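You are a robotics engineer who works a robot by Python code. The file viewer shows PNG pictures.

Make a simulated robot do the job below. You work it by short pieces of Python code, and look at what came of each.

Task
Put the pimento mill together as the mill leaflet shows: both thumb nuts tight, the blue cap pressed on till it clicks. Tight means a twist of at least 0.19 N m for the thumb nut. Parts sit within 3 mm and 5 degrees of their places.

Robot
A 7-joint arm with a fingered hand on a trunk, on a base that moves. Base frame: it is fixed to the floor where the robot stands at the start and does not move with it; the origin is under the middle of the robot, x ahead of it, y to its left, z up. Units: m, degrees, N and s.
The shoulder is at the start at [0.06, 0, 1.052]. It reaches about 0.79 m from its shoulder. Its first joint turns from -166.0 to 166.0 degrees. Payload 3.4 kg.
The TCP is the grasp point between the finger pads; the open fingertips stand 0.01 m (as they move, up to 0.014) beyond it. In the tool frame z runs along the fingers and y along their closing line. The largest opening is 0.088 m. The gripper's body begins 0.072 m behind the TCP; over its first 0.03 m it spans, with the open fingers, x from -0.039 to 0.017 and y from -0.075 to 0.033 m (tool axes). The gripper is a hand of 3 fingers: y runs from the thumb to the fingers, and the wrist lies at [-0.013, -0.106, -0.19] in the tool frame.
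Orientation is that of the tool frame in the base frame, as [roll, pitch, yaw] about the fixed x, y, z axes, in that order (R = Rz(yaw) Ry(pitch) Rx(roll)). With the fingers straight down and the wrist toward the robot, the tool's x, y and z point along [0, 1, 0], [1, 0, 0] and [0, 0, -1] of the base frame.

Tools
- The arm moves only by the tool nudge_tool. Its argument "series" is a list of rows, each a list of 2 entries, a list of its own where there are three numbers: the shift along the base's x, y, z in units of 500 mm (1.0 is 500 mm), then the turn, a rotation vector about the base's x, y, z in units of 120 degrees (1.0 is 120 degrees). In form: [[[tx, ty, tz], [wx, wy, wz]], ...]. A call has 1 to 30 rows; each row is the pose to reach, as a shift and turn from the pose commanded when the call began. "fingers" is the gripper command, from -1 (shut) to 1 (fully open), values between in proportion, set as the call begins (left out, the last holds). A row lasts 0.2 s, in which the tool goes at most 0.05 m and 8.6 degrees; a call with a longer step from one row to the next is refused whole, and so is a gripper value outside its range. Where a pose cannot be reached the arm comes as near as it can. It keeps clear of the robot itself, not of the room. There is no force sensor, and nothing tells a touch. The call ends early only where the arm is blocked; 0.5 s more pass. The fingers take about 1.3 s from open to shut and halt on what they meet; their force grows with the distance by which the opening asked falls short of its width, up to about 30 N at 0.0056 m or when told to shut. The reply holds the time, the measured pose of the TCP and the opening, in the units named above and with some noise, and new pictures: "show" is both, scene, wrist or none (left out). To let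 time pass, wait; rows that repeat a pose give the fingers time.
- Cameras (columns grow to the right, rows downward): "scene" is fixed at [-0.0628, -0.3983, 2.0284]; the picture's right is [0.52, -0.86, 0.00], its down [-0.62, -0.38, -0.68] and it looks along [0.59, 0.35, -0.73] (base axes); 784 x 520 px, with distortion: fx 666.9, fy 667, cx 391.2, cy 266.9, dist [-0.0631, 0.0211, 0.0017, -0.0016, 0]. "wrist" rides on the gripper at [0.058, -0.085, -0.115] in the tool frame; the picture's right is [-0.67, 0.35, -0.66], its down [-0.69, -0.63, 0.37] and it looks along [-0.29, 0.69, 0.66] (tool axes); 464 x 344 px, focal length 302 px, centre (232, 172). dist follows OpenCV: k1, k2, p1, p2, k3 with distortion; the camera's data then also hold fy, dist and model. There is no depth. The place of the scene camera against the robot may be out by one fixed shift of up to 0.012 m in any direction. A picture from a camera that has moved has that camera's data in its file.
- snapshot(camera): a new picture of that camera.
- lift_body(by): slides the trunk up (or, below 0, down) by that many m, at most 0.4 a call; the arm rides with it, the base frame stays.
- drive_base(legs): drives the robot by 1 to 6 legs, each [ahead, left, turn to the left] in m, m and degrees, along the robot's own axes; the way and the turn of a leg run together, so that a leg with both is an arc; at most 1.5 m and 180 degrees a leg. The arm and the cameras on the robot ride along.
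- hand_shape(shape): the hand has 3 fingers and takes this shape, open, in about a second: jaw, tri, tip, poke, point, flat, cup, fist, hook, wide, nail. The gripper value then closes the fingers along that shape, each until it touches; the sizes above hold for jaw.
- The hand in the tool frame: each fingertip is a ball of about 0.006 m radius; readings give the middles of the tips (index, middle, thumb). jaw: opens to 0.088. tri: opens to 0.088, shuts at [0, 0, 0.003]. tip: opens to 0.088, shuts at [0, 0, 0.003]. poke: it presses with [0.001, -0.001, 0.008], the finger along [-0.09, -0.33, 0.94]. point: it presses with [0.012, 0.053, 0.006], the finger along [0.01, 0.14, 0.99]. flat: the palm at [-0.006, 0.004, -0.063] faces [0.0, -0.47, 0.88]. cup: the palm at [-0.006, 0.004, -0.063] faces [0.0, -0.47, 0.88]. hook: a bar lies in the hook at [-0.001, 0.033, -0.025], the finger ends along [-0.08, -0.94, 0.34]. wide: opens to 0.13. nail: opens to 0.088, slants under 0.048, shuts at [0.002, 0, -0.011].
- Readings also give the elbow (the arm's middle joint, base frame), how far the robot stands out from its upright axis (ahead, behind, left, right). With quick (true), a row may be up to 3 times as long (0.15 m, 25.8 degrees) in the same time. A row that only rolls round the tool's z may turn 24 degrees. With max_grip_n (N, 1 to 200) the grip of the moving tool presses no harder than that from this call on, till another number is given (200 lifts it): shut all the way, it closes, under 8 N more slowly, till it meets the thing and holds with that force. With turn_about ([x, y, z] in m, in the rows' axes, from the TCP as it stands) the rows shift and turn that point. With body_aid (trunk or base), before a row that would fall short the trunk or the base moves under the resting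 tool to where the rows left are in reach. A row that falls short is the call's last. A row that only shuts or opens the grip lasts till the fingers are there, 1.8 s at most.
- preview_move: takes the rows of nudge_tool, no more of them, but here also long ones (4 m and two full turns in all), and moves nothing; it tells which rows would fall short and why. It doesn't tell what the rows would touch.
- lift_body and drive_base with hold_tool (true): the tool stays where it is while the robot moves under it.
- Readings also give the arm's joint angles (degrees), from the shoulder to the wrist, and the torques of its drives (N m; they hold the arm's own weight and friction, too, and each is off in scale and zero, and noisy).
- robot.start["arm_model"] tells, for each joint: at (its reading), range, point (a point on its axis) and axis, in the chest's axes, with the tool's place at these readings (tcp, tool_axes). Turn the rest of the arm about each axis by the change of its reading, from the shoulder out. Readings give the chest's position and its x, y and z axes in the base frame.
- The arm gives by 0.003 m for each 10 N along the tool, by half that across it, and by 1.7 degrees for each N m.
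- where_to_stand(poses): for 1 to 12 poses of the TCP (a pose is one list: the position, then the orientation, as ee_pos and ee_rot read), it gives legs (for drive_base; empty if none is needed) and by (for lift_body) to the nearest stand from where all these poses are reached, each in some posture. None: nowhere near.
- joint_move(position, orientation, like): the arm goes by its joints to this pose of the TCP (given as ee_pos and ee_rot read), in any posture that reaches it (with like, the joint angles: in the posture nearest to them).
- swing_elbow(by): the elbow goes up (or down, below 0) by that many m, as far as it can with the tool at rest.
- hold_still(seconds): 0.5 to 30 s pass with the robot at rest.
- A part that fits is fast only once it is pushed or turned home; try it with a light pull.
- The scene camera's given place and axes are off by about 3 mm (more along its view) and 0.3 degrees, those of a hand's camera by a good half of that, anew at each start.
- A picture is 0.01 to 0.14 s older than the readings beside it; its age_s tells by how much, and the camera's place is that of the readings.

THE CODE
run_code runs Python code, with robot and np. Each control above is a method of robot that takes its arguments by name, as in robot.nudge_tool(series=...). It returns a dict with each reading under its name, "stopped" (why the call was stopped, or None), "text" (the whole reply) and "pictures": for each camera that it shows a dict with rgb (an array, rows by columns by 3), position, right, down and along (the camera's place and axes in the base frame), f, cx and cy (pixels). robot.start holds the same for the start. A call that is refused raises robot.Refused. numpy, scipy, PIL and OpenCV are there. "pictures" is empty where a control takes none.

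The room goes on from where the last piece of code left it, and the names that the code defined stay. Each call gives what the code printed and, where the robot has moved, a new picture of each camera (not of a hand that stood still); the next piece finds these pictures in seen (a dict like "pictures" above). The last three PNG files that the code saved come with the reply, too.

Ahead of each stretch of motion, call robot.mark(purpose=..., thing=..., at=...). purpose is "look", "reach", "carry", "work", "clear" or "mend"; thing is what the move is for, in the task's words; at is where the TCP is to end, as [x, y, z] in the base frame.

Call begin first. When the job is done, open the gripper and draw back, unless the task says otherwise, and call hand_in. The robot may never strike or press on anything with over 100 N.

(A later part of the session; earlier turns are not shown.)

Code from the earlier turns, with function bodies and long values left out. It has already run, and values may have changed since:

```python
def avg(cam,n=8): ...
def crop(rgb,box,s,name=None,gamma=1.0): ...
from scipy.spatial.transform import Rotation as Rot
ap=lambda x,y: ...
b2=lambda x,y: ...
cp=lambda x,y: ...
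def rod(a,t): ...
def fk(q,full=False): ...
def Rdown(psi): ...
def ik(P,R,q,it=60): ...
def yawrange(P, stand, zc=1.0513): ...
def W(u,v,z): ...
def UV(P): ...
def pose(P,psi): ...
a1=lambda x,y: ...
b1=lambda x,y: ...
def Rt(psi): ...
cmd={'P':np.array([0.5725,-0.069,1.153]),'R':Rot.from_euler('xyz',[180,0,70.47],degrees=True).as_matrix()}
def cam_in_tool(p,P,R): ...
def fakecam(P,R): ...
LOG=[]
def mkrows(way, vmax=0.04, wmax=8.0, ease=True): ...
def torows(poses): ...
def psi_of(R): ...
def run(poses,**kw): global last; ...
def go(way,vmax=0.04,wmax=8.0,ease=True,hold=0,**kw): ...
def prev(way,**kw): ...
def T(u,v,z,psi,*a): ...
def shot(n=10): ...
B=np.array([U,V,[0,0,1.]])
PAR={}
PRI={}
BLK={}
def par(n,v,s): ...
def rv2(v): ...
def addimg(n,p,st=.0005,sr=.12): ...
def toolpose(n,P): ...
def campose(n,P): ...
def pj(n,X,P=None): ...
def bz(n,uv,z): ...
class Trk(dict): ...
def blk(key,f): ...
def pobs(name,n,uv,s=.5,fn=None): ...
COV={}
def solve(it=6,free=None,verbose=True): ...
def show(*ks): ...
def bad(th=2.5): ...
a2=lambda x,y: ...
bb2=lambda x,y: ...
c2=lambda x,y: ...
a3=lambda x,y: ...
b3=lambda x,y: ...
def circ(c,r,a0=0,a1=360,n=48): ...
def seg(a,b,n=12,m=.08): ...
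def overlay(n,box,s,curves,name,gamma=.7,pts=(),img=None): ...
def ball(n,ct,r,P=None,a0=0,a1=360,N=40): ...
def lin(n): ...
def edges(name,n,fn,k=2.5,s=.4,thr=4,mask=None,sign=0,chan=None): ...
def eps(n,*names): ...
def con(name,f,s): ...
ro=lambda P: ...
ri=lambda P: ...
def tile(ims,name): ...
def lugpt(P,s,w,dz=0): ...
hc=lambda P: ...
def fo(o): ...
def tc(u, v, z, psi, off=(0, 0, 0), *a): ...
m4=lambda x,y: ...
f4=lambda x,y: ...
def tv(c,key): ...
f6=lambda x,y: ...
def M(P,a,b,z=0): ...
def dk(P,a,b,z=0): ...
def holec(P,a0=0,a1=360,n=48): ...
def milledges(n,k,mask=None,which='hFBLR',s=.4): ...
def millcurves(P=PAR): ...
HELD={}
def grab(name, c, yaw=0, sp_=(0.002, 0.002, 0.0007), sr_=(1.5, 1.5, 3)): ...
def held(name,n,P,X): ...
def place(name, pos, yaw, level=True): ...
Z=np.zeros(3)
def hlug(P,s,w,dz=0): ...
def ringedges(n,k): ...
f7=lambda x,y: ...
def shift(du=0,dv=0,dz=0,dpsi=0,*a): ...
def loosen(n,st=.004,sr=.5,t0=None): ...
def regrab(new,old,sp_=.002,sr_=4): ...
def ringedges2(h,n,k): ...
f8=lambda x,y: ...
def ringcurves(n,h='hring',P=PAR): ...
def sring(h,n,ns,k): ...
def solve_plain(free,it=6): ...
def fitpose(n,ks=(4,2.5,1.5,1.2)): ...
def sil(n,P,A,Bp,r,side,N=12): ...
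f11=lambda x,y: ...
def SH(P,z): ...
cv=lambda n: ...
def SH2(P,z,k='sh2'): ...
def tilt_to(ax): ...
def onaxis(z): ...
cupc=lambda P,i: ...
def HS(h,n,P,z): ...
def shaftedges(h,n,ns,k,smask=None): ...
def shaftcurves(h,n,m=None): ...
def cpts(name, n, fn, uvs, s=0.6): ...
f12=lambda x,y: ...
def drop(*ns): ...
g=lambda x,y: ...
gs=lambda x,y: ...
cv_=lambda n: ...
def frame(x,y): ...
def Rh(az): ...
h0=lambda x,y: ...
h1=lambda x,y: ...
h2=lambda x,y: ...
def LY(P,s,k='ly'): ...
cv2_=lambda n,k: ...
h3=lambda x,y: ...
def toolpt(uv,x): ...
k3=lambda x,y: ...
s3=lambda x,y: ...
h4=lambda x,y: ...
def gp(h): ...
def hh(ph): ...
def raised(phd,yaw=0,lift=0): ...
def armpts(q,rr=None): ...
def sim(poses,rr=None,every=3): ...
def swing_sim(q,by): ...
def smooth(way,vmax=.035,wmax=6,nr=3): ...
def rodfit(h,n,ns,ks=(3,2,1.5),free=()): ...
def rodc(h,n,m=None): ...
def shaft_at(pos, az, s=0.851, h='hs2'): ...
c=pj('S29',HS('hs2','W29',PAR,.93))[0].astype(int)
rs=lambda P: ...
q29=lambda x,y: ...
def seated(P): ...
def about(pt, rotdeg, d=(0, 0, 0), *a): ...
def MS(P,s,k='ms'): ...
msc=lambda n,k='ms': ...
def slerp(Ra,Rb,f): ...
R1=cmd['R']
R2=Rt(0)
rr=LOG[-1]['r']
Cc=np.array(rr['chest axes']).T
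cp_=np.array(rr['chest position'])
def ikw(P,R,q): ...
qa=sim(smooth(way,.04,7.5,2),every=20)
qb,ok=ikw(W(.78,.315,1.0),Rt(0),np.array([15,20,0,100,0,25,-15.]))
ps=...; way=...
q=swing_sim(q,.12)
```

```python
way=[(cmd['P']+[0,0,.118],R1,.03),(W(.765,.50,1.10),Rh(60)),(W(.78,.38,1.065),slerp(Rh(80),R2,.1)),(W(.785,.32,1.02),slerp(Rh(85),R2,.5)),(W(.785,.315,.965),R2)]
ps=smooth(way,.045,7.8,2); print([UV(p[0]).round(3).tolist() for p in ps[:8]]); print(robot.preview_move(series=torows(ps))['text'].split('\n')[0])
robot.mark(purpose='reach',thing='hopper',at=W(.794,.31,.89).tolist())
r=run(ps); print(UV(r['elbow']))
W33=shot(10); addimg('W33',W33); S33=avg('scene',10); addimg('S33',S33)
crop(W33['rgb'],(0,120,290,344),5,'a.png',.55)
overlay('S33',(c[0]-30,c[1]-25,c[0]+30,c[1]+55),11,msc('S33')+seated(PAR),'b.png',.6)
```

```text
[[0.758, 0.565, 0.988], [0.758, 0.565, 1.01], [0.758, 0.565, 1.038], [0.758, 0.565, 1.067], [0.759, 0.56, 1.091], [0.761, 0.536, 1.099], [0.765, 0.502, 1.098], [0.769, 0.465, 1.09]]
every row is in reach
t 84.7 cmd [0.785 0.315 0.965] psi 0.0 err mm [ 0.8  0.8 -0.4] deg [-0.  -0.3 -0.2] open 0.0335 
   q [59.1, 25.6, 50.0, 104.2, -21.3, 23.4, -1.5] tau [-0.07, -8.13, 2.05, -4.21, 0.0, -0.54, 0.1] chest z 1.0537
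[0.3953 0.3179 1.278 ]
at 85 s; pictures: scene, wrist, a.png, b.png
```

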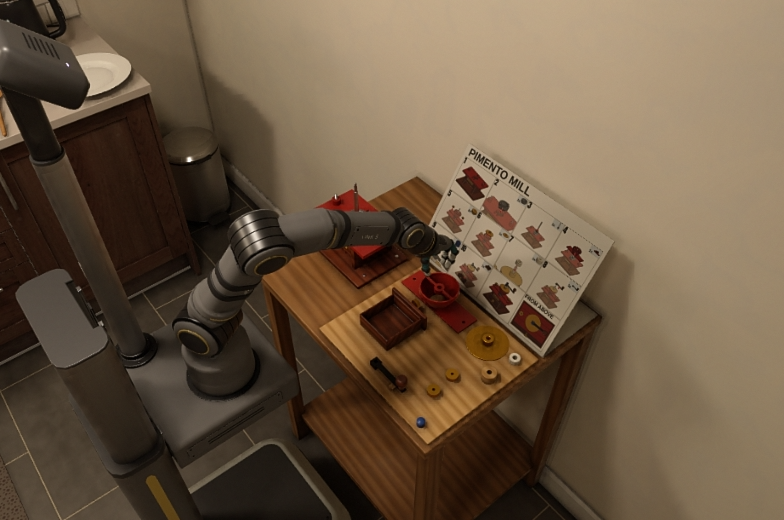

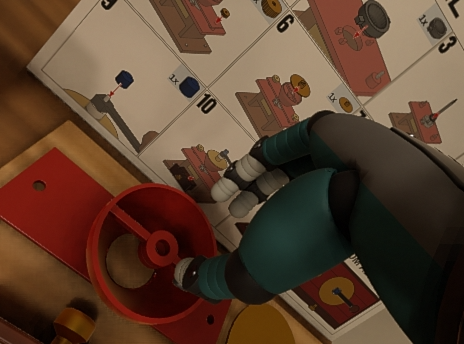

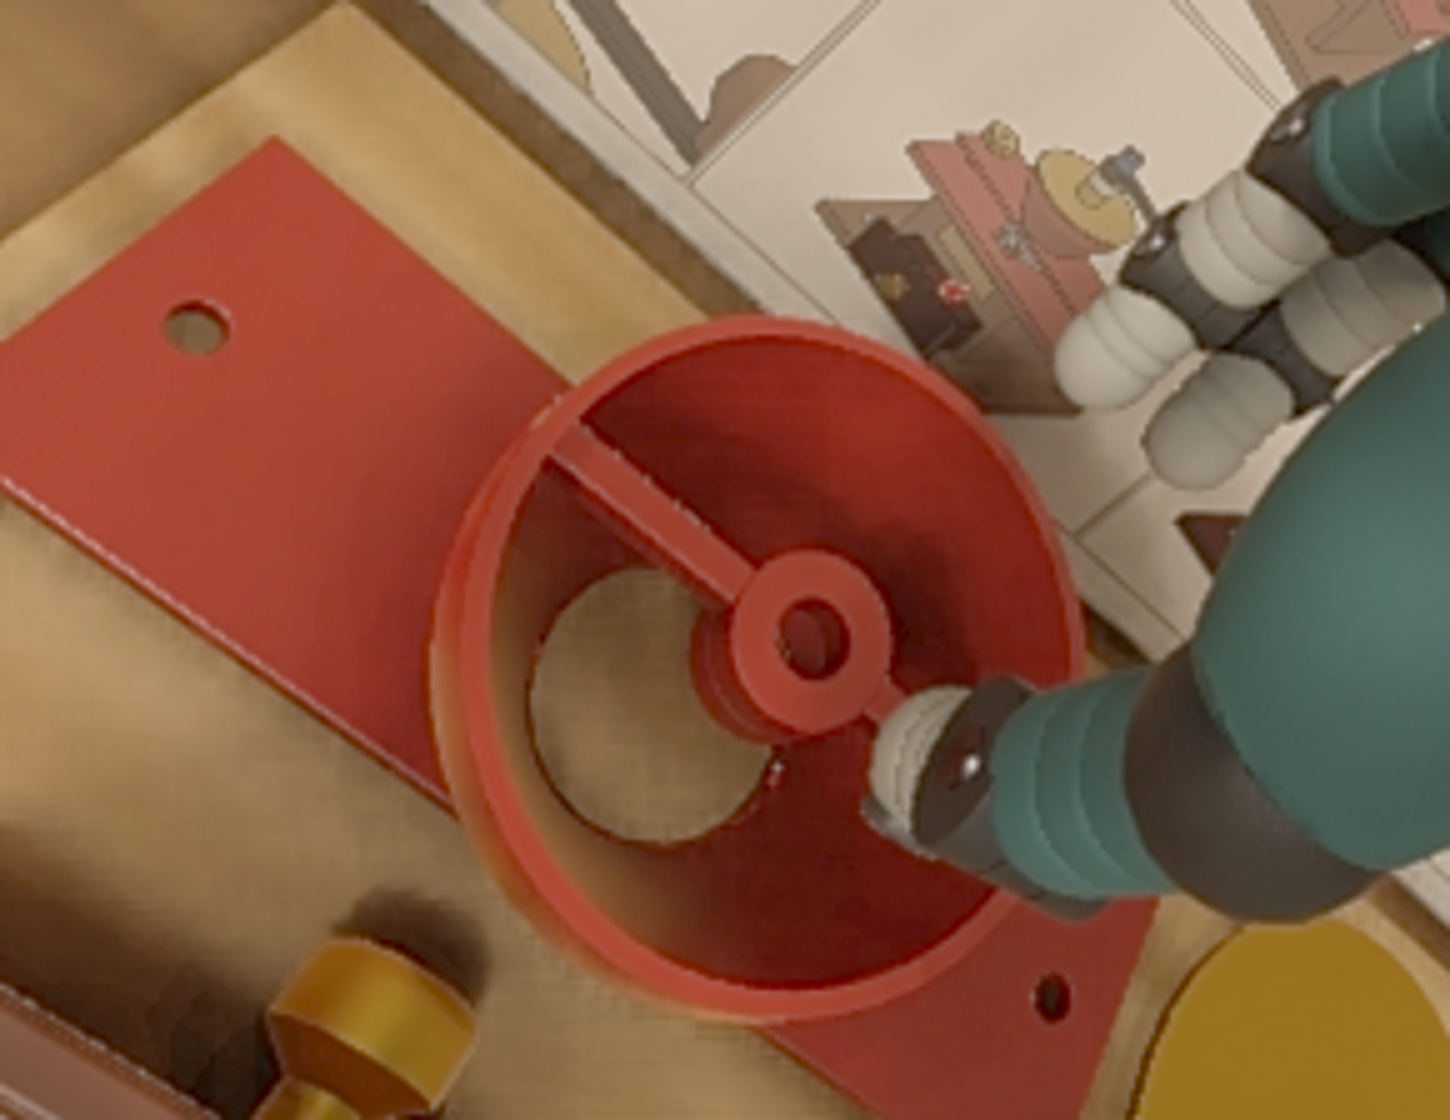

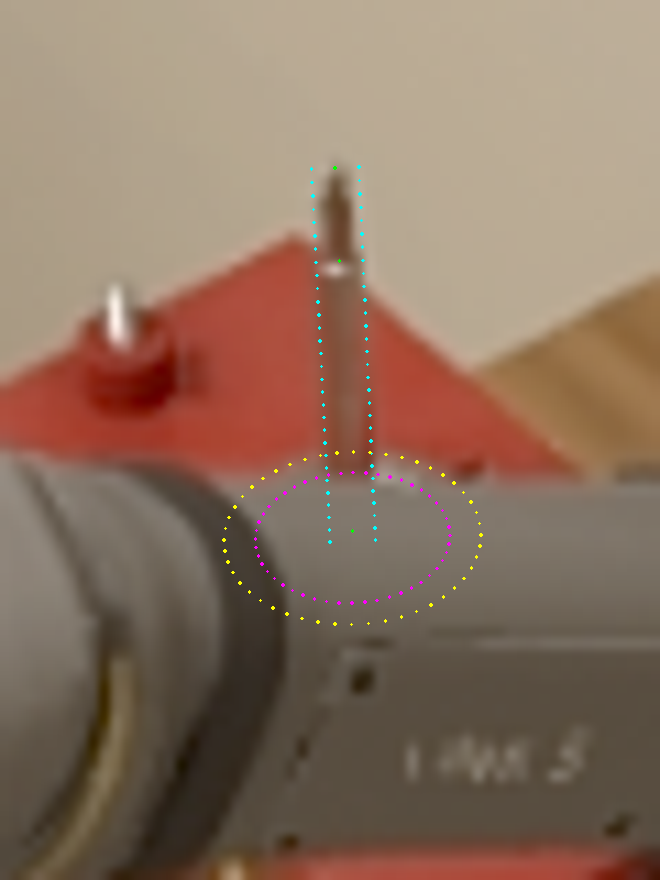

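```python
par('hop',[.7942,.310,0],[.005,.005,.03]); par('hd',[.040,.047,.0435,.039,.0115,.0052,.014,.0038,.030,.098],[.005,.004,.004,.005,.002,.001,.005,.001,.002,.003])
# hd: rim h over plate top, rim ro, rim ri, hub top h, hub r, hub hole r, hub height, plate hole r, half width, half length
def HP(P,X):
    u,v,t=P['hop']; return np.atleast_2d(X)@rod([0,0,1],t).T+np.array([u,v,P['zpl'][0]])
def hopfeat(P):
    h=P['hd']; s=P['stud'][0]
    return dict(rimo=lambda a=0,b=360,n=48:circ([0,0,h[0]],h[1],a,b,n),rimi=lambda a=0,b=360,n=48:circ([0,0,h[0]],h[2],a,b,n),hubo=lambda a=0,b=360,n=24:circ([0,0,h[3]],h[4],a,b,n),hubi=lambda a=0,b=360,n=16:circ([0,0,h[3]],h[5],a,b,n),
      hubb=lambda a=0,b=360,n=24:circ([0,0,h[3]-h[6]],h[4],a,b,n),hL=lambda a=0,b=360,n=14:circ([0,s,0],h[7],a,b,n),hR=lambda a=0,b=360,n=14:circ([0,-s,0],h[7],a,b,n),
      eB=lambda a=.05,b=.098,n=12:seg([h[8],a,0],[h[8],b,0],n),eL=lambda n=12:seg([-h[8],h[9],0],[h[8],h[9],0],n),eR=lambda n=12:seg([-h[8],-h[9],0],[h[8],-h[9],0],n),eF=lambda a=.03,b=.098,n=12:seg([-h[8],a,0],[-h[8],b,0],n))
con('hopL',lambda P:P['holeL']-HP(P,[0,P['stud'][0],0])[0],.0004); con('hopR',lambda P:P['holeR']-HP(P,[0,-P['stud'][0],0])[0],.0004); con('hophub',lambda P:P['hub']-HP(P,[0,0,P['hd'][3]])[0],.0002)
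con('hoppc3',lambda P:P['pc3']-HP(P,[P['hd'][8],P['hd'][9],0])[0],.0005); con('hoppc2',lambda P:P['pc2']-HP(P,[P['hd'][8],-P['hd'][9],0])[0],.0005)
q33=lambda x,y:(x/5,120+y/5)
pobs('holeL','W33',q33(197,327),.4); pobs('holeR','W33',q33(1052,998),.4); pobs('hub','W33',q33(813,638),.4); pobs('pc3','W33',q33(275,135),.5)
pobs('hub','W19',(12.3,128.7),.7); pobs('hub','W26',(73,33),1.2)
cpts('rimi0','W33',lambda P:HP(P,hopfeat(P)['rimi'](n=200)),[q33(*q) for q in[(770,336),(600,405),(500,580),(495,750),(600,925),(790,988),(960,930),(1065,640),(1010,470),(900,365)]])
solve(4)
for k in(2,1.2):
    for n,m in(('W33',lambda x,y:not(x>172 and 250<y<302)),('W1',None),('W2',lambda x,y:not(x>226 and y<190))):
        edges('rimi',n,lambda P:HP(P,hopfeat(P)['rimi']()),k=k if n=='W33' else 1,mask=m)
        edges('rimo',n,lambda P:HP(P,hopfeat(P)['rimo'](-60,70,20)),k=k if n=='W33' else 1,mask=m)
    n='W33'; edges('hubo',n,lambda P:HP(P,hopfeat(P)['hubo']()),k=k,thr=2); edges('hubi',n,lambda P:HP(P,hopfeat(P)['hubi']()),k=k,thr=2); edges('hubb',n,lambda P:HP(P,hopfeat(P)['hubb'](110,210,10)),k=k*1.5)
    edges('hL',n,lambda P:HP(P,hopfeat(P)['hL']()),k=1.2); edges('hR',n,lambda P:HP(P,hopfeat(P)['hR']()),k=1.2); edges('eB',n,lambda P:HP(P,hopfeat(P)['eB']()),k=k); edges('eL',n,lambda P:HP(P,hopfeat(P)['eL']()),k=k)
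    BLK.pop(('rimi0','W33'),None); solve(2)
bad(); show('hop','hd','zpl','stud','t_W33','mt','mill','zdeck')
overlay('W33',(0,120,290,344),5,[HP(PAR,f()) for f in hopfeat(PAR).values()],'a.png',.55)
```

```text
rms 0.54 2134
rms 0.54 2393
rms 0.53 2392
  bad ('sLtop', 'W7') [-3.6 -2. ]
  bad ('lyc', 'W19') [-1.2 -3. ]
hop [794.24 309.66  -0.  ] +- [0.43 0.3  2.22]
hd [45.6  45.6  42.6  44.36 11.94  5.49 12.1   3.75 29.59 98.49] +- [0.27 0.16 0.11 0.28 0.09 0.09 0.33 0.07 0.17 0.2 ]
zpl [853.99] +- [0.48]
stud [84.88 13.85 10.8  29.94  3.3 ] +- [0.15 0.22 0.08 0.42 1.  ]
t_W33 [ 0.24 -0.79  0.35] +- [0.32 0.29 0.32]
mt [-1.72  1.47 -1.24] +- [0.34 0.35 0.37]
mill [759.7  569.96  -0.04] +- [0.38 0.39 1.83]
zdeck [935.58] +- [0.44]
at 85 s; pictures: a.png
```

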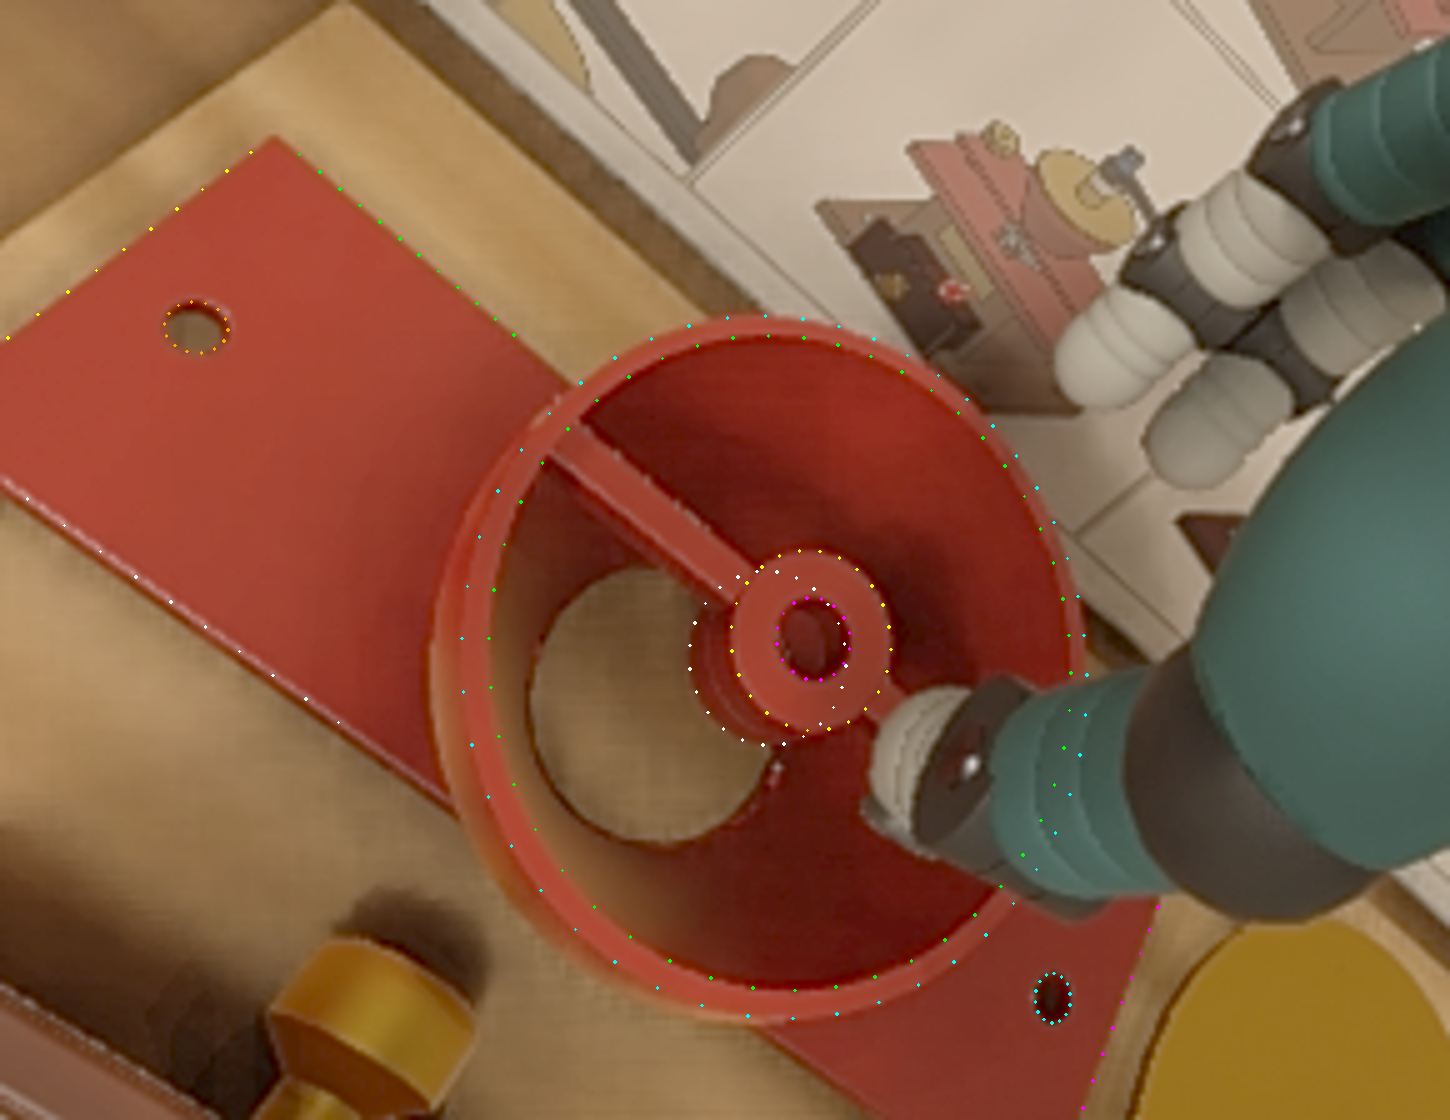

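```python
hub=HP(PAR,[0,0,PAR['hd'][3]])[0]; e=PAR['t_W33']*.5
r=go([tc(hub[0]-e[0],hub[1]-e[1],hub[2]+.025,0,(-.0012,-.0005,0),.02),tc(hub[0]-e[0],hub[1]-e[1],hub[2]-.0025,0,(-.0012,-.0005,0),.012)],fingers=fo(.0305))
print(r['fingertips'])
W34=shot(6); addimg('W34',W34)
overlay('W34',(0,60,330,344),4,[HP(PAR,f()) for f in hopfeat(PAR).values()]+[ball('W34',t,.0057) for t in r['fingertips']],'a.png',.55)
```

```text
t 86.3 cmd [0.7946 0.3112 0.8959] psi 0.0 err mm [ 0.9 -0.3  0.9] deg [ 0.1 -0.3 -0.2] open 0.0295 
   q [48.7, 33.3, 37.8, 104.3, -28.0, 14.0, 3.2] tau [-0.11, -9.22, 2.12, -4.24, -0.04, -0.5, 0.09] chest z 1.0537
[[0.0051, 0.0209, 0.0039], [-0.0086, 0.0214, 0.0024], [0.0009, -0.0227, 0.0031]]
at 86 s; pictures: scene, wrist, a.png
```

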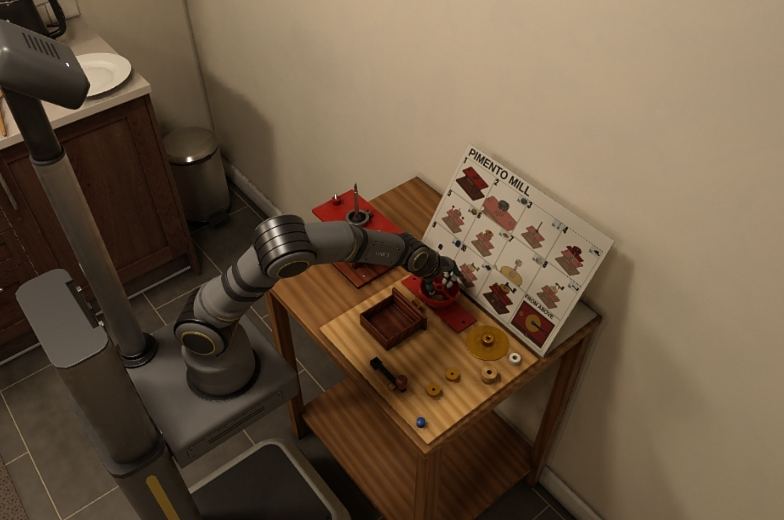

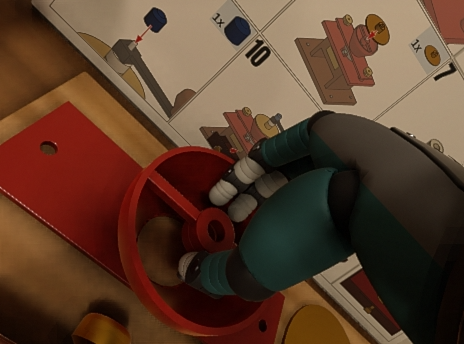

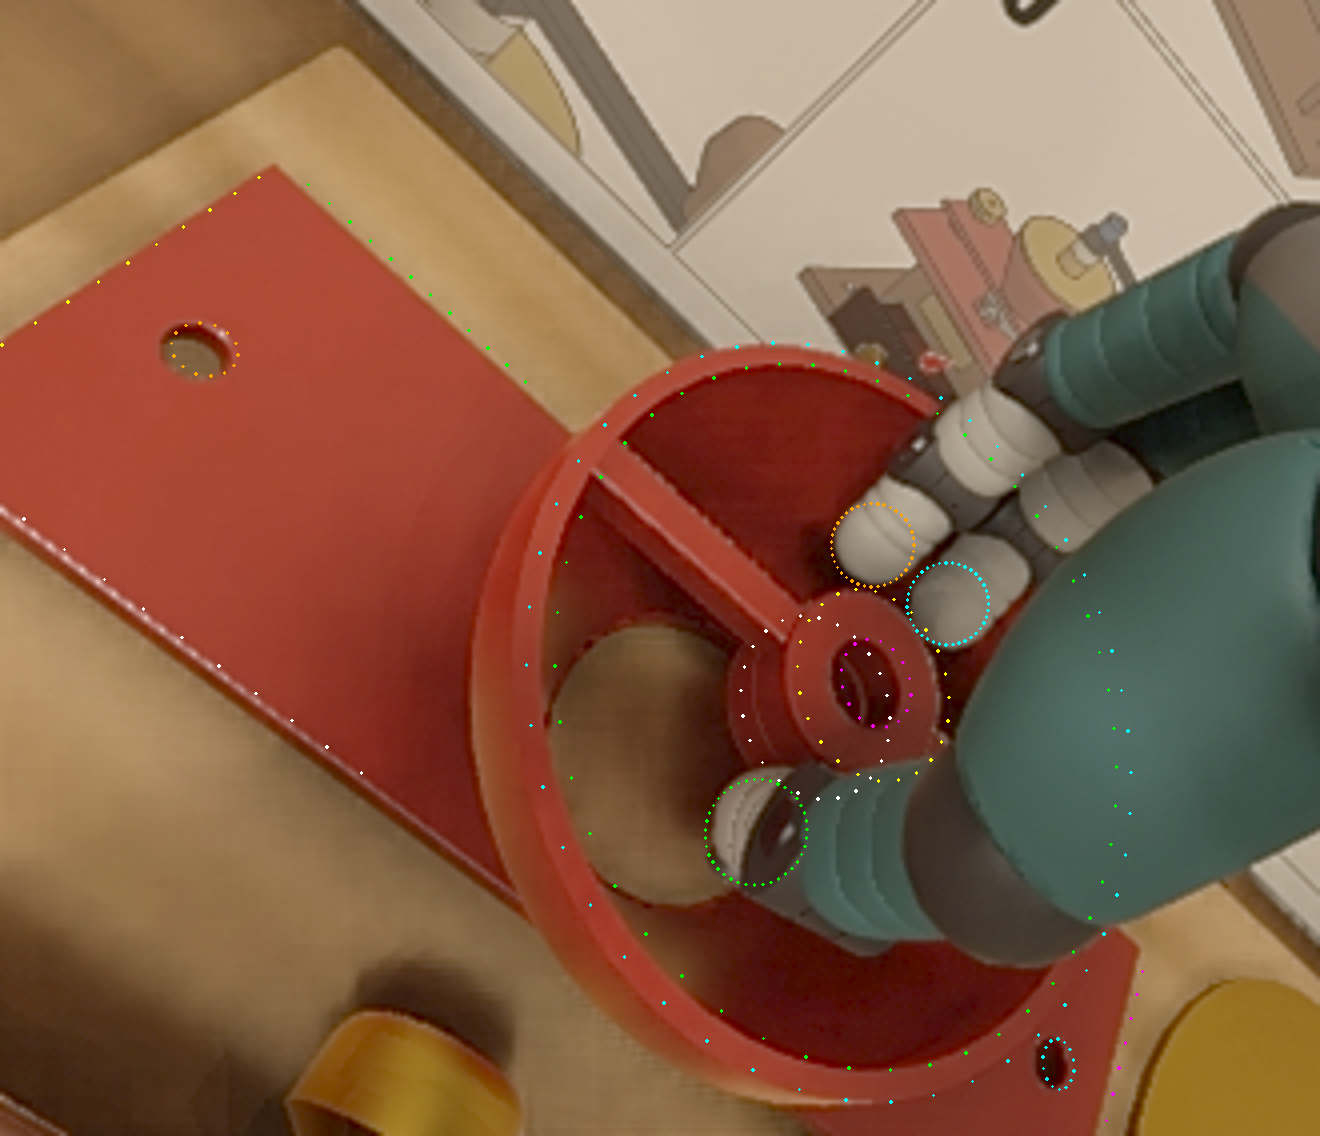

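```python
def hopedges(n,F,k,pre='',hub=False):
    m=lambda x,y:(y<150 or x<172 or y>322)
    edges(pre+'rimi',n,lambda P:F(P,hopfeat(P)['rimi'](20,230,36)),k=k,mask=lambda x,y:(x<228 and y<165) or x<172 or y>318)
    edges(pre+'hL',n,lambda P:F(P,hopfeat(P)['hL']()),k=k); edges(pre+'hR',n,lambda P:F(P,hopfeat(P)['hR']()),k=k)
    edges(pre+'eB',n,lambda P:F(P,hopfeat(P)['eB']()),k=k); edges(pre+'eL',n,lambda P:F(P,hopfeat(P)['eL']()),k=k)
    if hub: edges(pre+'hubi',n,lambda P:F(P,hopfeat(P)['hubi']()),k=k,thr=2)
loosen('W34',.0008,.15)
q34=lambda x,y:(x/4,60+y/4)
pobs('holeL','W34',q34(196,350),.4); pobs('holeR','W34',q34(1052,1062),.4); pobs('hub','W34',q34(865,682),.4); solve(3,free=['t_W34','r_W34'])
for k in(2,1.2): hopedges('W34',HP,k,hub=True); solve(2)
show('t_W34','r_W34','t_W33','hop','hd','zpl','mt')
t,R=toolpose('W34',PAR); hub=HP(PAR,[0,0,PAR['hd'][3]])[0]; print('hub in tool',(hub-t)@R*1000)
```

```text
rms 0.45 6
rms 0.53 2497
rms 0.53 2498
t_W34 [ 0.42 -0.68  0.9 ] +- [0.3  0.25 0.3 ]
r_W34 [ 1.11  0.03 -1.45] +- [1.31 1.81 1.62]
t_W33 [ 0.22 -0.69  0.27] +- [0.3  0.27 0.3 ]
hop [794.29 309.74   0.62] +- [0.4  0.29 1.93]
hd [45.55 45.68 42.63 44.41 11.95  5.46 12.12  3.8  29.67 98.6 ] +- [0.21 0.14 0.09 0.2  0.09 0.06 0.32 0.04 0.12 0.18]
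zpl [853.8] +- [0.46]
mt [-1.74  1.46 -1.29] +- [0.34 0.34 0.37]
hub in tool [-0.8233 -0.7501 -1.4571]
at 86 s; pictures: none, as the robot has not moved
```

```python
r=go([shift(-.0002,.0003,-.0008)],fingers=-1,max_grip_n=16); 
if r['opening']>.0235: r=go([shift()])
print(r['fingertips'])
grab('hh',HP(PAR,Z)[0]-PAR['t_W34'],PAR['hop'][2],(.002,.002,.001),(2,2,3))
robot.mark(purpose='carry',thing='hopper',at=W(.76,.571,.995).tolist())
r=go([shift(0,0,.025,0,.009)],ease=False); print(r['fingertips'])
W35=shot(6); addimg('W35',W35)
HH=lambda n:(lambda P,X:held('hh',n,P,X))
overlay('W35',(0,60,330,344),4,[HH('W35')(PAR,f()) for f in hopfeat(PAR).values()],'a.png',.55)
```

```text
t 87.5 cmd [0.7944 0.3115 0.8951] psi 0.0 err mm [1.8 1.7 0. ] deg [ 0.1 -0.2 -0.2] open 0.0165 
   q [48.4, 33.3, 37.5, 104.4, -28.1, 13.7, 3.4] tau [0.49, -10.45, 1.69, -4.23, -0.12, -0.65, 0.05] chest z 1.0537
[[0.005, 0.0122, 0.0034], [-0.0103, 0.0129, 0.0022], [0.0005, -0.0158, 0.0025]]
t 88.6 cmd [0.7944 0.3115 0.9201] psi 0.0 err mm [ 0.3 -1.   1.3] deg [ 0.1 -0.2 -0.2] open 0.0136 
   q [51.9, 30.9, 41.8, 103.8, -25.6, 17.6, 1.3] tau [0.64, -10.6, 3.56, -5.99, 0.09, -0.82, 0.02] chest z 1.0537
[[0.0048, 0.0109, 0.0031], [-0.0103, 0.0129, 0.0022], [-0.0007, -0.0158, 0.0024]]
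at 89 s; pictures: scene, wrist, a.png
```

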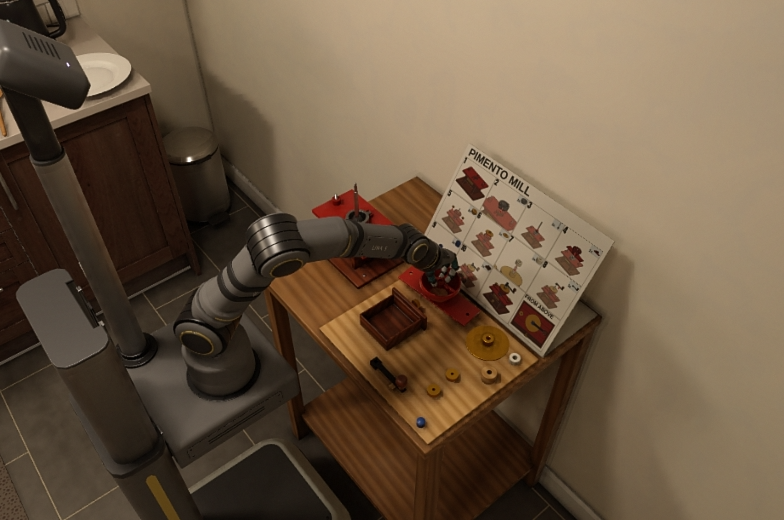

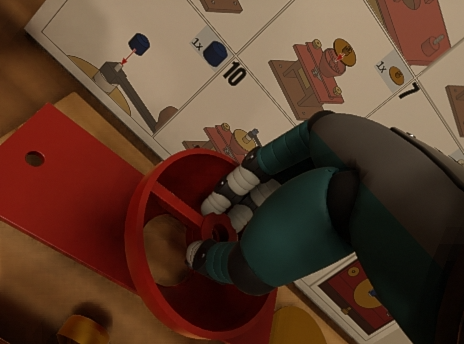

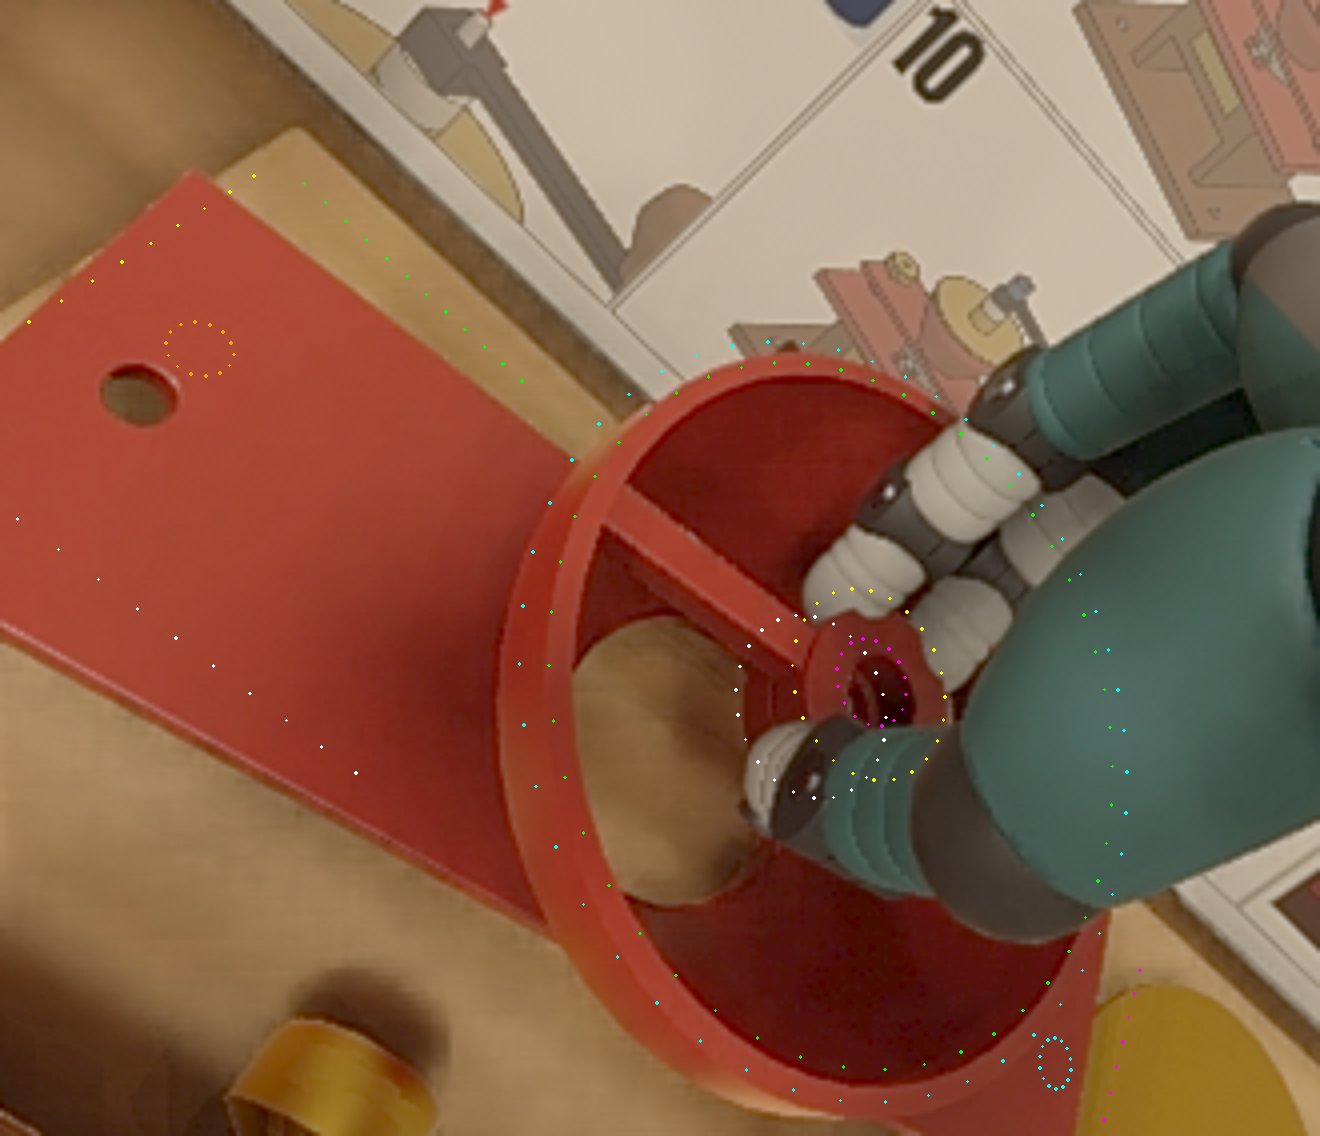

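```python
S35=avg('scene',10); addimg('S35',S35)
par('hh_t',PAR['hh_t'],.006); par('hh_r',[0,0,0],np.radians(8))
def hopfit(n,pts=None,h='hh',free=(),ks=(2.5,1.5,1.2)):
    F=lambda P,X:held(h,n,P,X); fr=[h+'_t',h+'_r',*free]
    if pts:
        loc=dict(hL=lambda P:[0,P['stud'][0],0],hub=lambda P:[0,0,P['hd'][3]],cBL=lambda P:[P['hd'][8],P['hd'][9],0],hR=lambda P:[0,-P['stud'][0],0])
        for k,uv in pts.items():
            if k=='rim': cpts('hrim0',n,lambda P:F(P,hopfeat(P)['rimi'](n=200)),uv,1)
            else: pobs('p'+k,n,uv,1,lambda P,k=k:F(P,loc[k](P)))
        solve_plain(fr); BLK.pop(('hrim0',n),None)
    for k in ks: hopedges(n,F,k,'h'); solve(2,free=fr)
    t,R=toolpose(n,PAR); Ro=R@rv2(PAR[h+'_r'])@HELD[h]
    print('hub in tool',((F(PAR,[0,0,PAR['hd'][3]])[0]-t)@R*1000).round(1),'rot (table, deg)',np.degrees(Rot.from_matrix(Ro).as_rotvec()).round(2),np.degrees(COV[h+'_r']).round(2),(COV[h+'_t']*1000).round(2))
hopfit('W35',dict(hL=q34(140,395),hub=q34(883,697),cBL=q34(195,169),rim=[q34(*q) for q in[(810,376),(700,410),(630,482),(580,600),(578,760),(640,940),(750,1050),(880,1084),(1000,1040),(1070,940)]]))
c=pj('S35',held('hh','W35',PAR,Z))[0].astype(int)
tile([overlay('W35',(0,60,330,344),3,[HH('W35')(PAR,f()) for f in hopfeat(PAR).values()],None,.55),overlay('S35',(c[0]-45,c[1]-45,c[0]+45,c[1]+45),9,[HH('W35')(PAR,f()) for f in hopfeat(PAR).values()],None,.55)],'a.png')
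```

```text
rms 0.45
rms 0.89 82
rms 0.67 80
rms 0.61 79
hub in tool [-3.9 -0.5 -0.7] rot (table, deg) [ 4.   -1.23  8.6 ] [0.12 0.08 0.08] [0.04 0.12 0.14]
at 89 s; pictures: a.png
```

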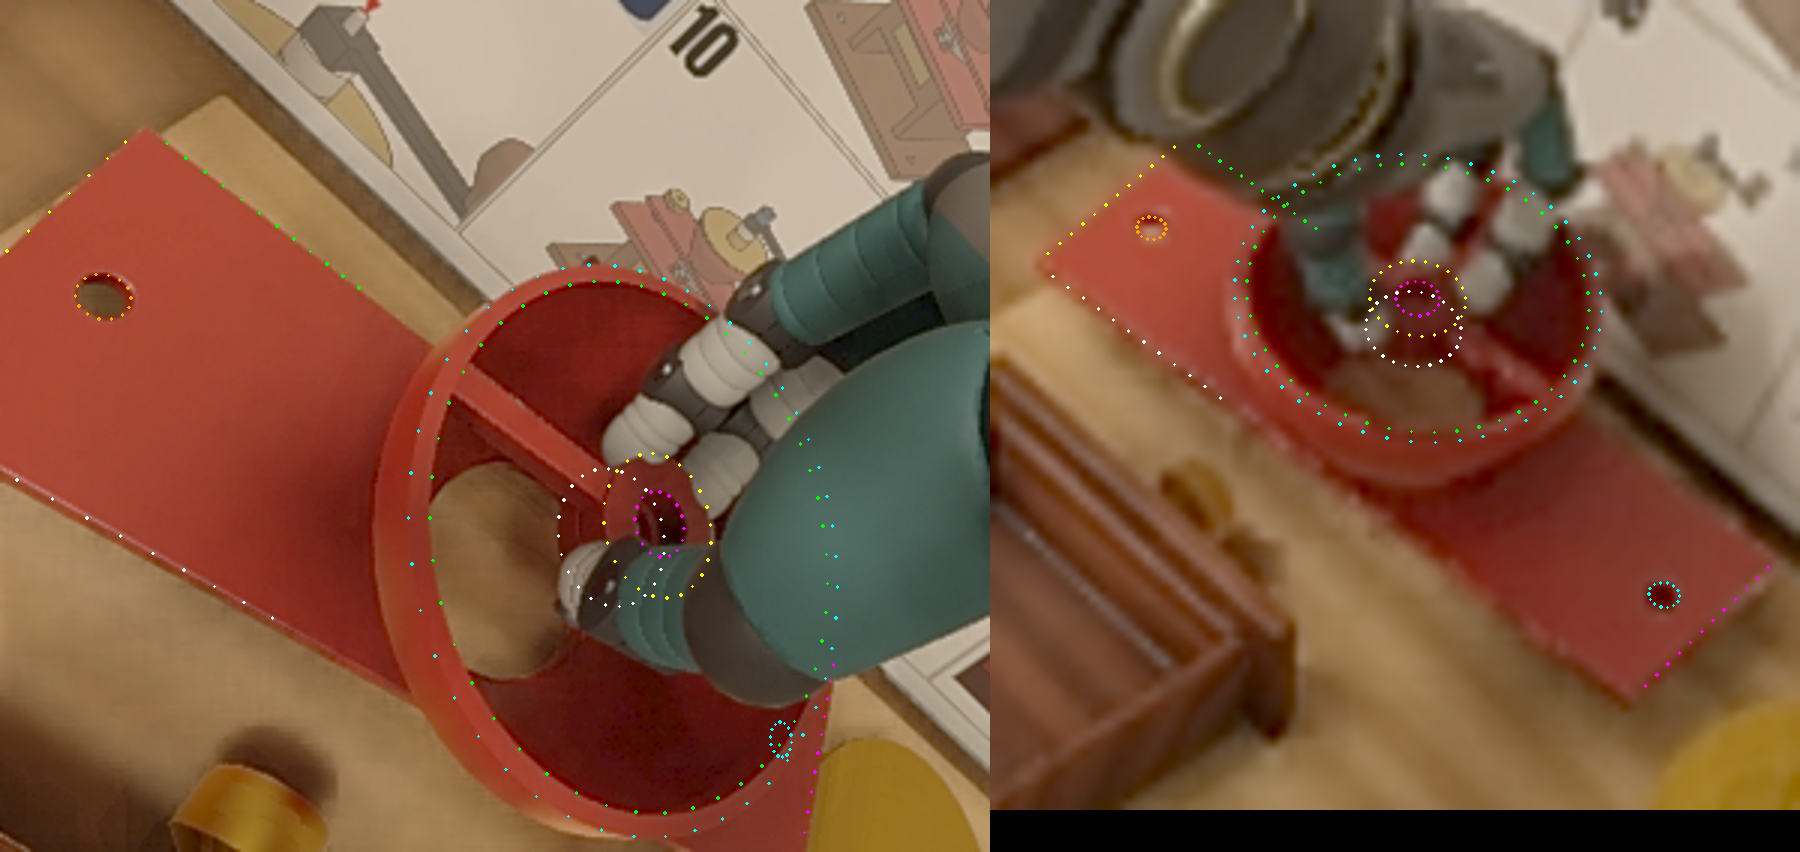

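```python
par('band',[.009],.005)
for k in(3,1.5):
    edges('band','W34',lambda P:HP(P,circ([0,0,P['hd'][0]-P['band'][0]],P['hd'][1],120,200,20)),k=k); solve(2,free=['band'])
show('band')
robot.mark(purpose='mend',thing='hopper',at=W(.797,.31,.896).tolist())
e=PAR['t_W34']
p1=place('hh',np.array([.798,.310,.8538+.008])-e,0); p2=place('hh',np.array([.798,.310,.8538-.0003])-e,0)
r=go([p1+(.008,),p2+(.004,)],ease=False,wmax=3); print(r['fingertips'])
r=go([shift()],fingers=fo(.0305))
r=go([T(.797,.311,.94,0,.022)],ease=False)
r=robot.hand_shape(shape='wide'); print(r['opening'],r['fingertips'])
```

```text
rms 0.74 20
rms 0.56 20
band [10.16] +- [0.14]
t 90.1 cmd [0.7987 0.3144 0.896 ] psi -8.6 err mm [1.5 1.3 1.7] deg [ 0.15 -0.15  0.18] open 0.0136 
   q [28.5, 28.5, 18.7, 104.4, -35.3, 14.1, 24.1] tau [-0.25, -11.87, 1.23, -5.28, -0.12, -0.84, 0.08] chest z 1.0537
[[0.0048, 0.0109, 0.0031], [-0.0103, 0.0129, 0.0022], [-0.0007, -0.0158, 0.0024]]
t 91.3 cmd [0.7987 0.3144 0.896 ] psi -8.6 err mm [1.3 1.5 1.4] deg [ 0.05 -0.14 -0.02] open 0.0295 
   q [28.3, 28.6, 18.5, 104.4, -35.4, 14.0, 24.2] tau [0.23, -10.05, 1.29, -4.25, -0.02, -0.42, 0.06] chest z 1.0537
t 92.5 cmd [0.797 0.311 0.94 ] psi 0.0 err mm [ 0.9 -0.3  0.8] deg [-0.1  0.  -0.1] open 0.0307 
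   q [53.8, 29.8, 44.7, 101.8, -24.7, 21.5, 0.5] tau [0.14, -8.26, 2.31, -4.47, 0.02, -0.51, 0.06] chest z 1.0516
0.1274 [[0.0048, 0.0695, -0.0115], [-0.0088, 0.0679, -0.0087], [0.0004, -0.0692, -0.0101]]
at 93 s; pictures: scene, wrist
```

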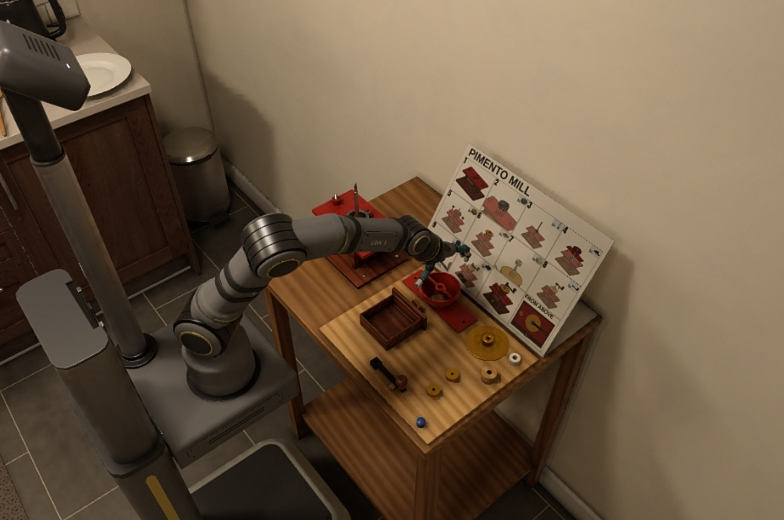

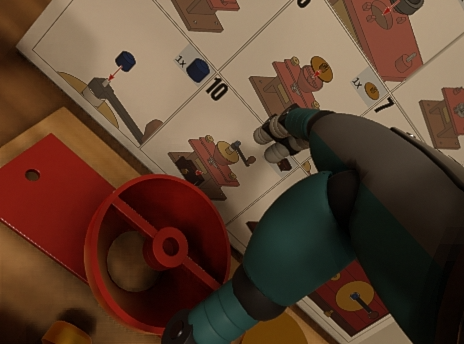

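```python
drop('W35','S35')
W36=shot(8); addimg('W36',W36,.0007,.15); PAR['t_W36'][:]=PRI['t_W36'][0][:]=[.0003,-.0004,.0004]
par('hop2',[.798,.310,0],[.005,.005,.1])
def HP2(P,X):
    u,v,t=P['hop2']; return np.atleast_2d(X)@rod([0,0,1],t).T+np.array([u,v,P['zpl'][0]])
pobs('hL2','W36',(32.3,174.5),.8,lambda P:HP2(P,[0,P['stud'][0],0])); pobs('hub2','W36',(170.5,246),.8,lambda P:HP2(P,[0,0,P['hd'][3]])); solve(3,free=['hop2'])
pobs('lfBL','W36',(30.5,50.7),1.)
for k in(2.5,1.2):
    hopedges('W36',HP2,k,hub=True); BLK.pop(('hR','W36'),None); edges('hubo','W36',lambda P:HP2(P,hopfeat(P)['hubo']()),k=k,thr=2); solve(2,free=['hop2','t_W36','r_W36'])
show('hop2','t_W36')
overlay('W36',(0,20,330,344),3.5,[HP2(PAR,f()) for f in hopfeat(PAR).values()]+[PAR['lfBL']],'a.png',.55)
c=HP2(PAR,[0,0,PAR['hd'][0]])[0]-PAR['t_W36']; ps_=np.degrees(PAR['hop2'][2])
robot.mark(purpose='reach',thing='hopper',at=W(c[0],c[1],c[2]-.005).tolist())
r=go([tc(c[0],c[1],c[2]+.012,ps_,(-.001,0,0),.012)],fingers=.104/.065-1,ease=False); print(r['fingertips'])
```

```text
rms 0.06 4
rms 0.48 111
rms 0.4 111
hop2 [797.85 309.93 -10.47] +- [0.57 0.49 3.01]
t_W36 [ 0.69 -0.79  0.16] +- [0.57 0.49 0.23]
t 94.6 cmd [0.7972 0.3117 0.9112] psi -0.6 err mm [ 0.1 -0.1  1.3] deg [-0.1  0.  -0. ] open 0.1069 
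   q [49.7, 31.7, 39.7, 103.4, -27.1, 16.9, 3.3] tau [0.1, -9.63, 2.43, -4.12, 0.05, -0.52, 0.06] chest z 1.0517
[[0.0045, 0.0558, -0.0026], [-0.0093, 0.0579, -0.0022], [-0.0003, -0.0585, -0.004]]
at 95 s; pictures: scene, wrist, a.png
```

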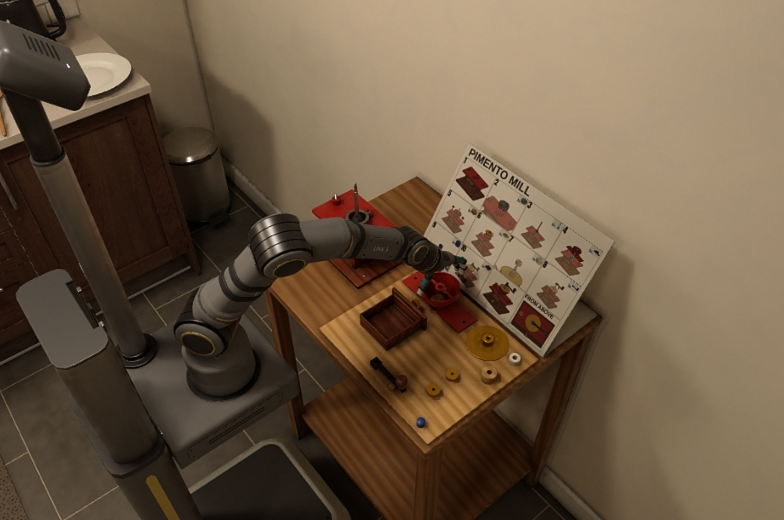

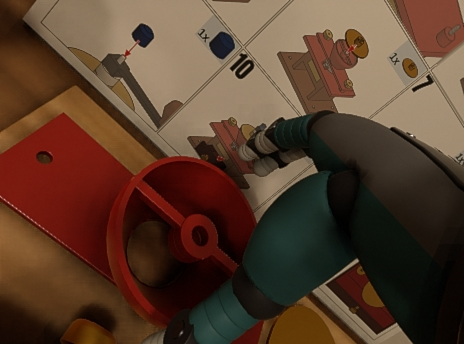

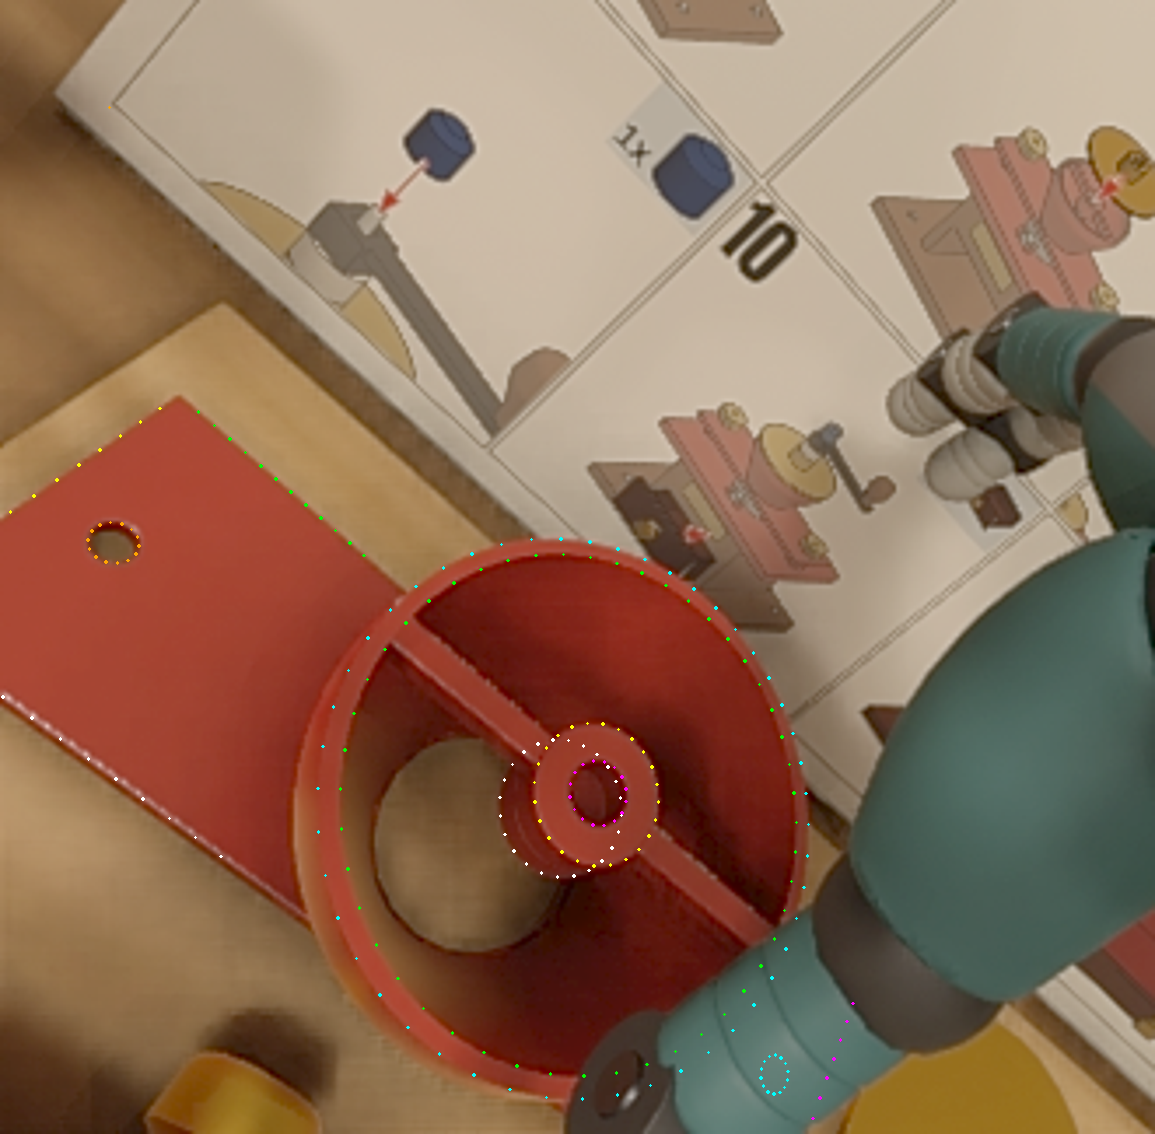

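```python
r=go([tc(c[0],c[1],c[2]-.0045,ps_,(-.001,0,0),.009)],ease=False)
r=go([shift()],fingers=-1,max_grip_n=25); print(r['fingertips'])
W37=shot(4); addimg('W37',W37)
grab('hh',HP2(PAR,Z)[0]-PAR['t_W36'],PAR['hop2'][2],(.002,.002,.001),(2,2,3))
robot.mark(purpose='carry',thing='hopper',at=W(.76,.571,.995).tolist())
r=go([shift(0,0,.025,0,.009)],ease=False); print(r['fingertips'])
W38=shot(6); addimg('W38',W38)
tile([overlay(n,(0,100,300,344),3,[HH(n)(PAR,f()) for f in hopfeat(PAR).values()],None,.55) for n in('W37','W38')],'a.png')
```

```text
t 95.6 cmd [0.7972 0.3117 0.8947] psi -0.6 err mm [ 1.1 -0.4  1.5] deg [-0.1 -0.1 -0. ] open 0.1045 
   q [47.3, 33.2, 36.8, 103.6, -28.4, 14.5, 4.5] tau [-0.17, -9.18, 2.37, -3.74, -0.06, -0.52, 0.09] chest z 1.0517
t 97.0 cmd [0.7972 0.3117 0.8947] psi -0.6 err mm [-0.2  0.7  1.6] deg [-0.1 -0.1 -0. ] open 0.0821 
   q [47.3, 33.2, 36.8, 103.6, -28.3, 14.6, 4.5] tau [0.53, -8.99, 1.82, -3.22, -0.02, -0.12, -0.03] chest z 1.0517
[[0.0047, 0.0485, 0.0025], [-0.0097, 0.0477, 0.0035], [-0.0002, -0.0498, 0.0008]]
t 98.2 cmd [0.7972 0.3117 0.9197] psi -0.6 err mm [ 1.2 -0.9  0.7] deg [-0.1 -0.1 -0. ] open 0.0119 
   q [50.4, 30.8, 40.7, 103.1, -25.9, 18.2, 2.5] tau [0.29, -9.47, 2.63, -3.91, 0.11, -0.54, 0.09] chest z 1.0516
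[[0.0038, 0.0094, 0.0025], [-0.0092, 0.0136, 0.0024], [0.0005, -0.0069, 0.0011]]
at 98 s; pictures: scene, wrist, a.png
```

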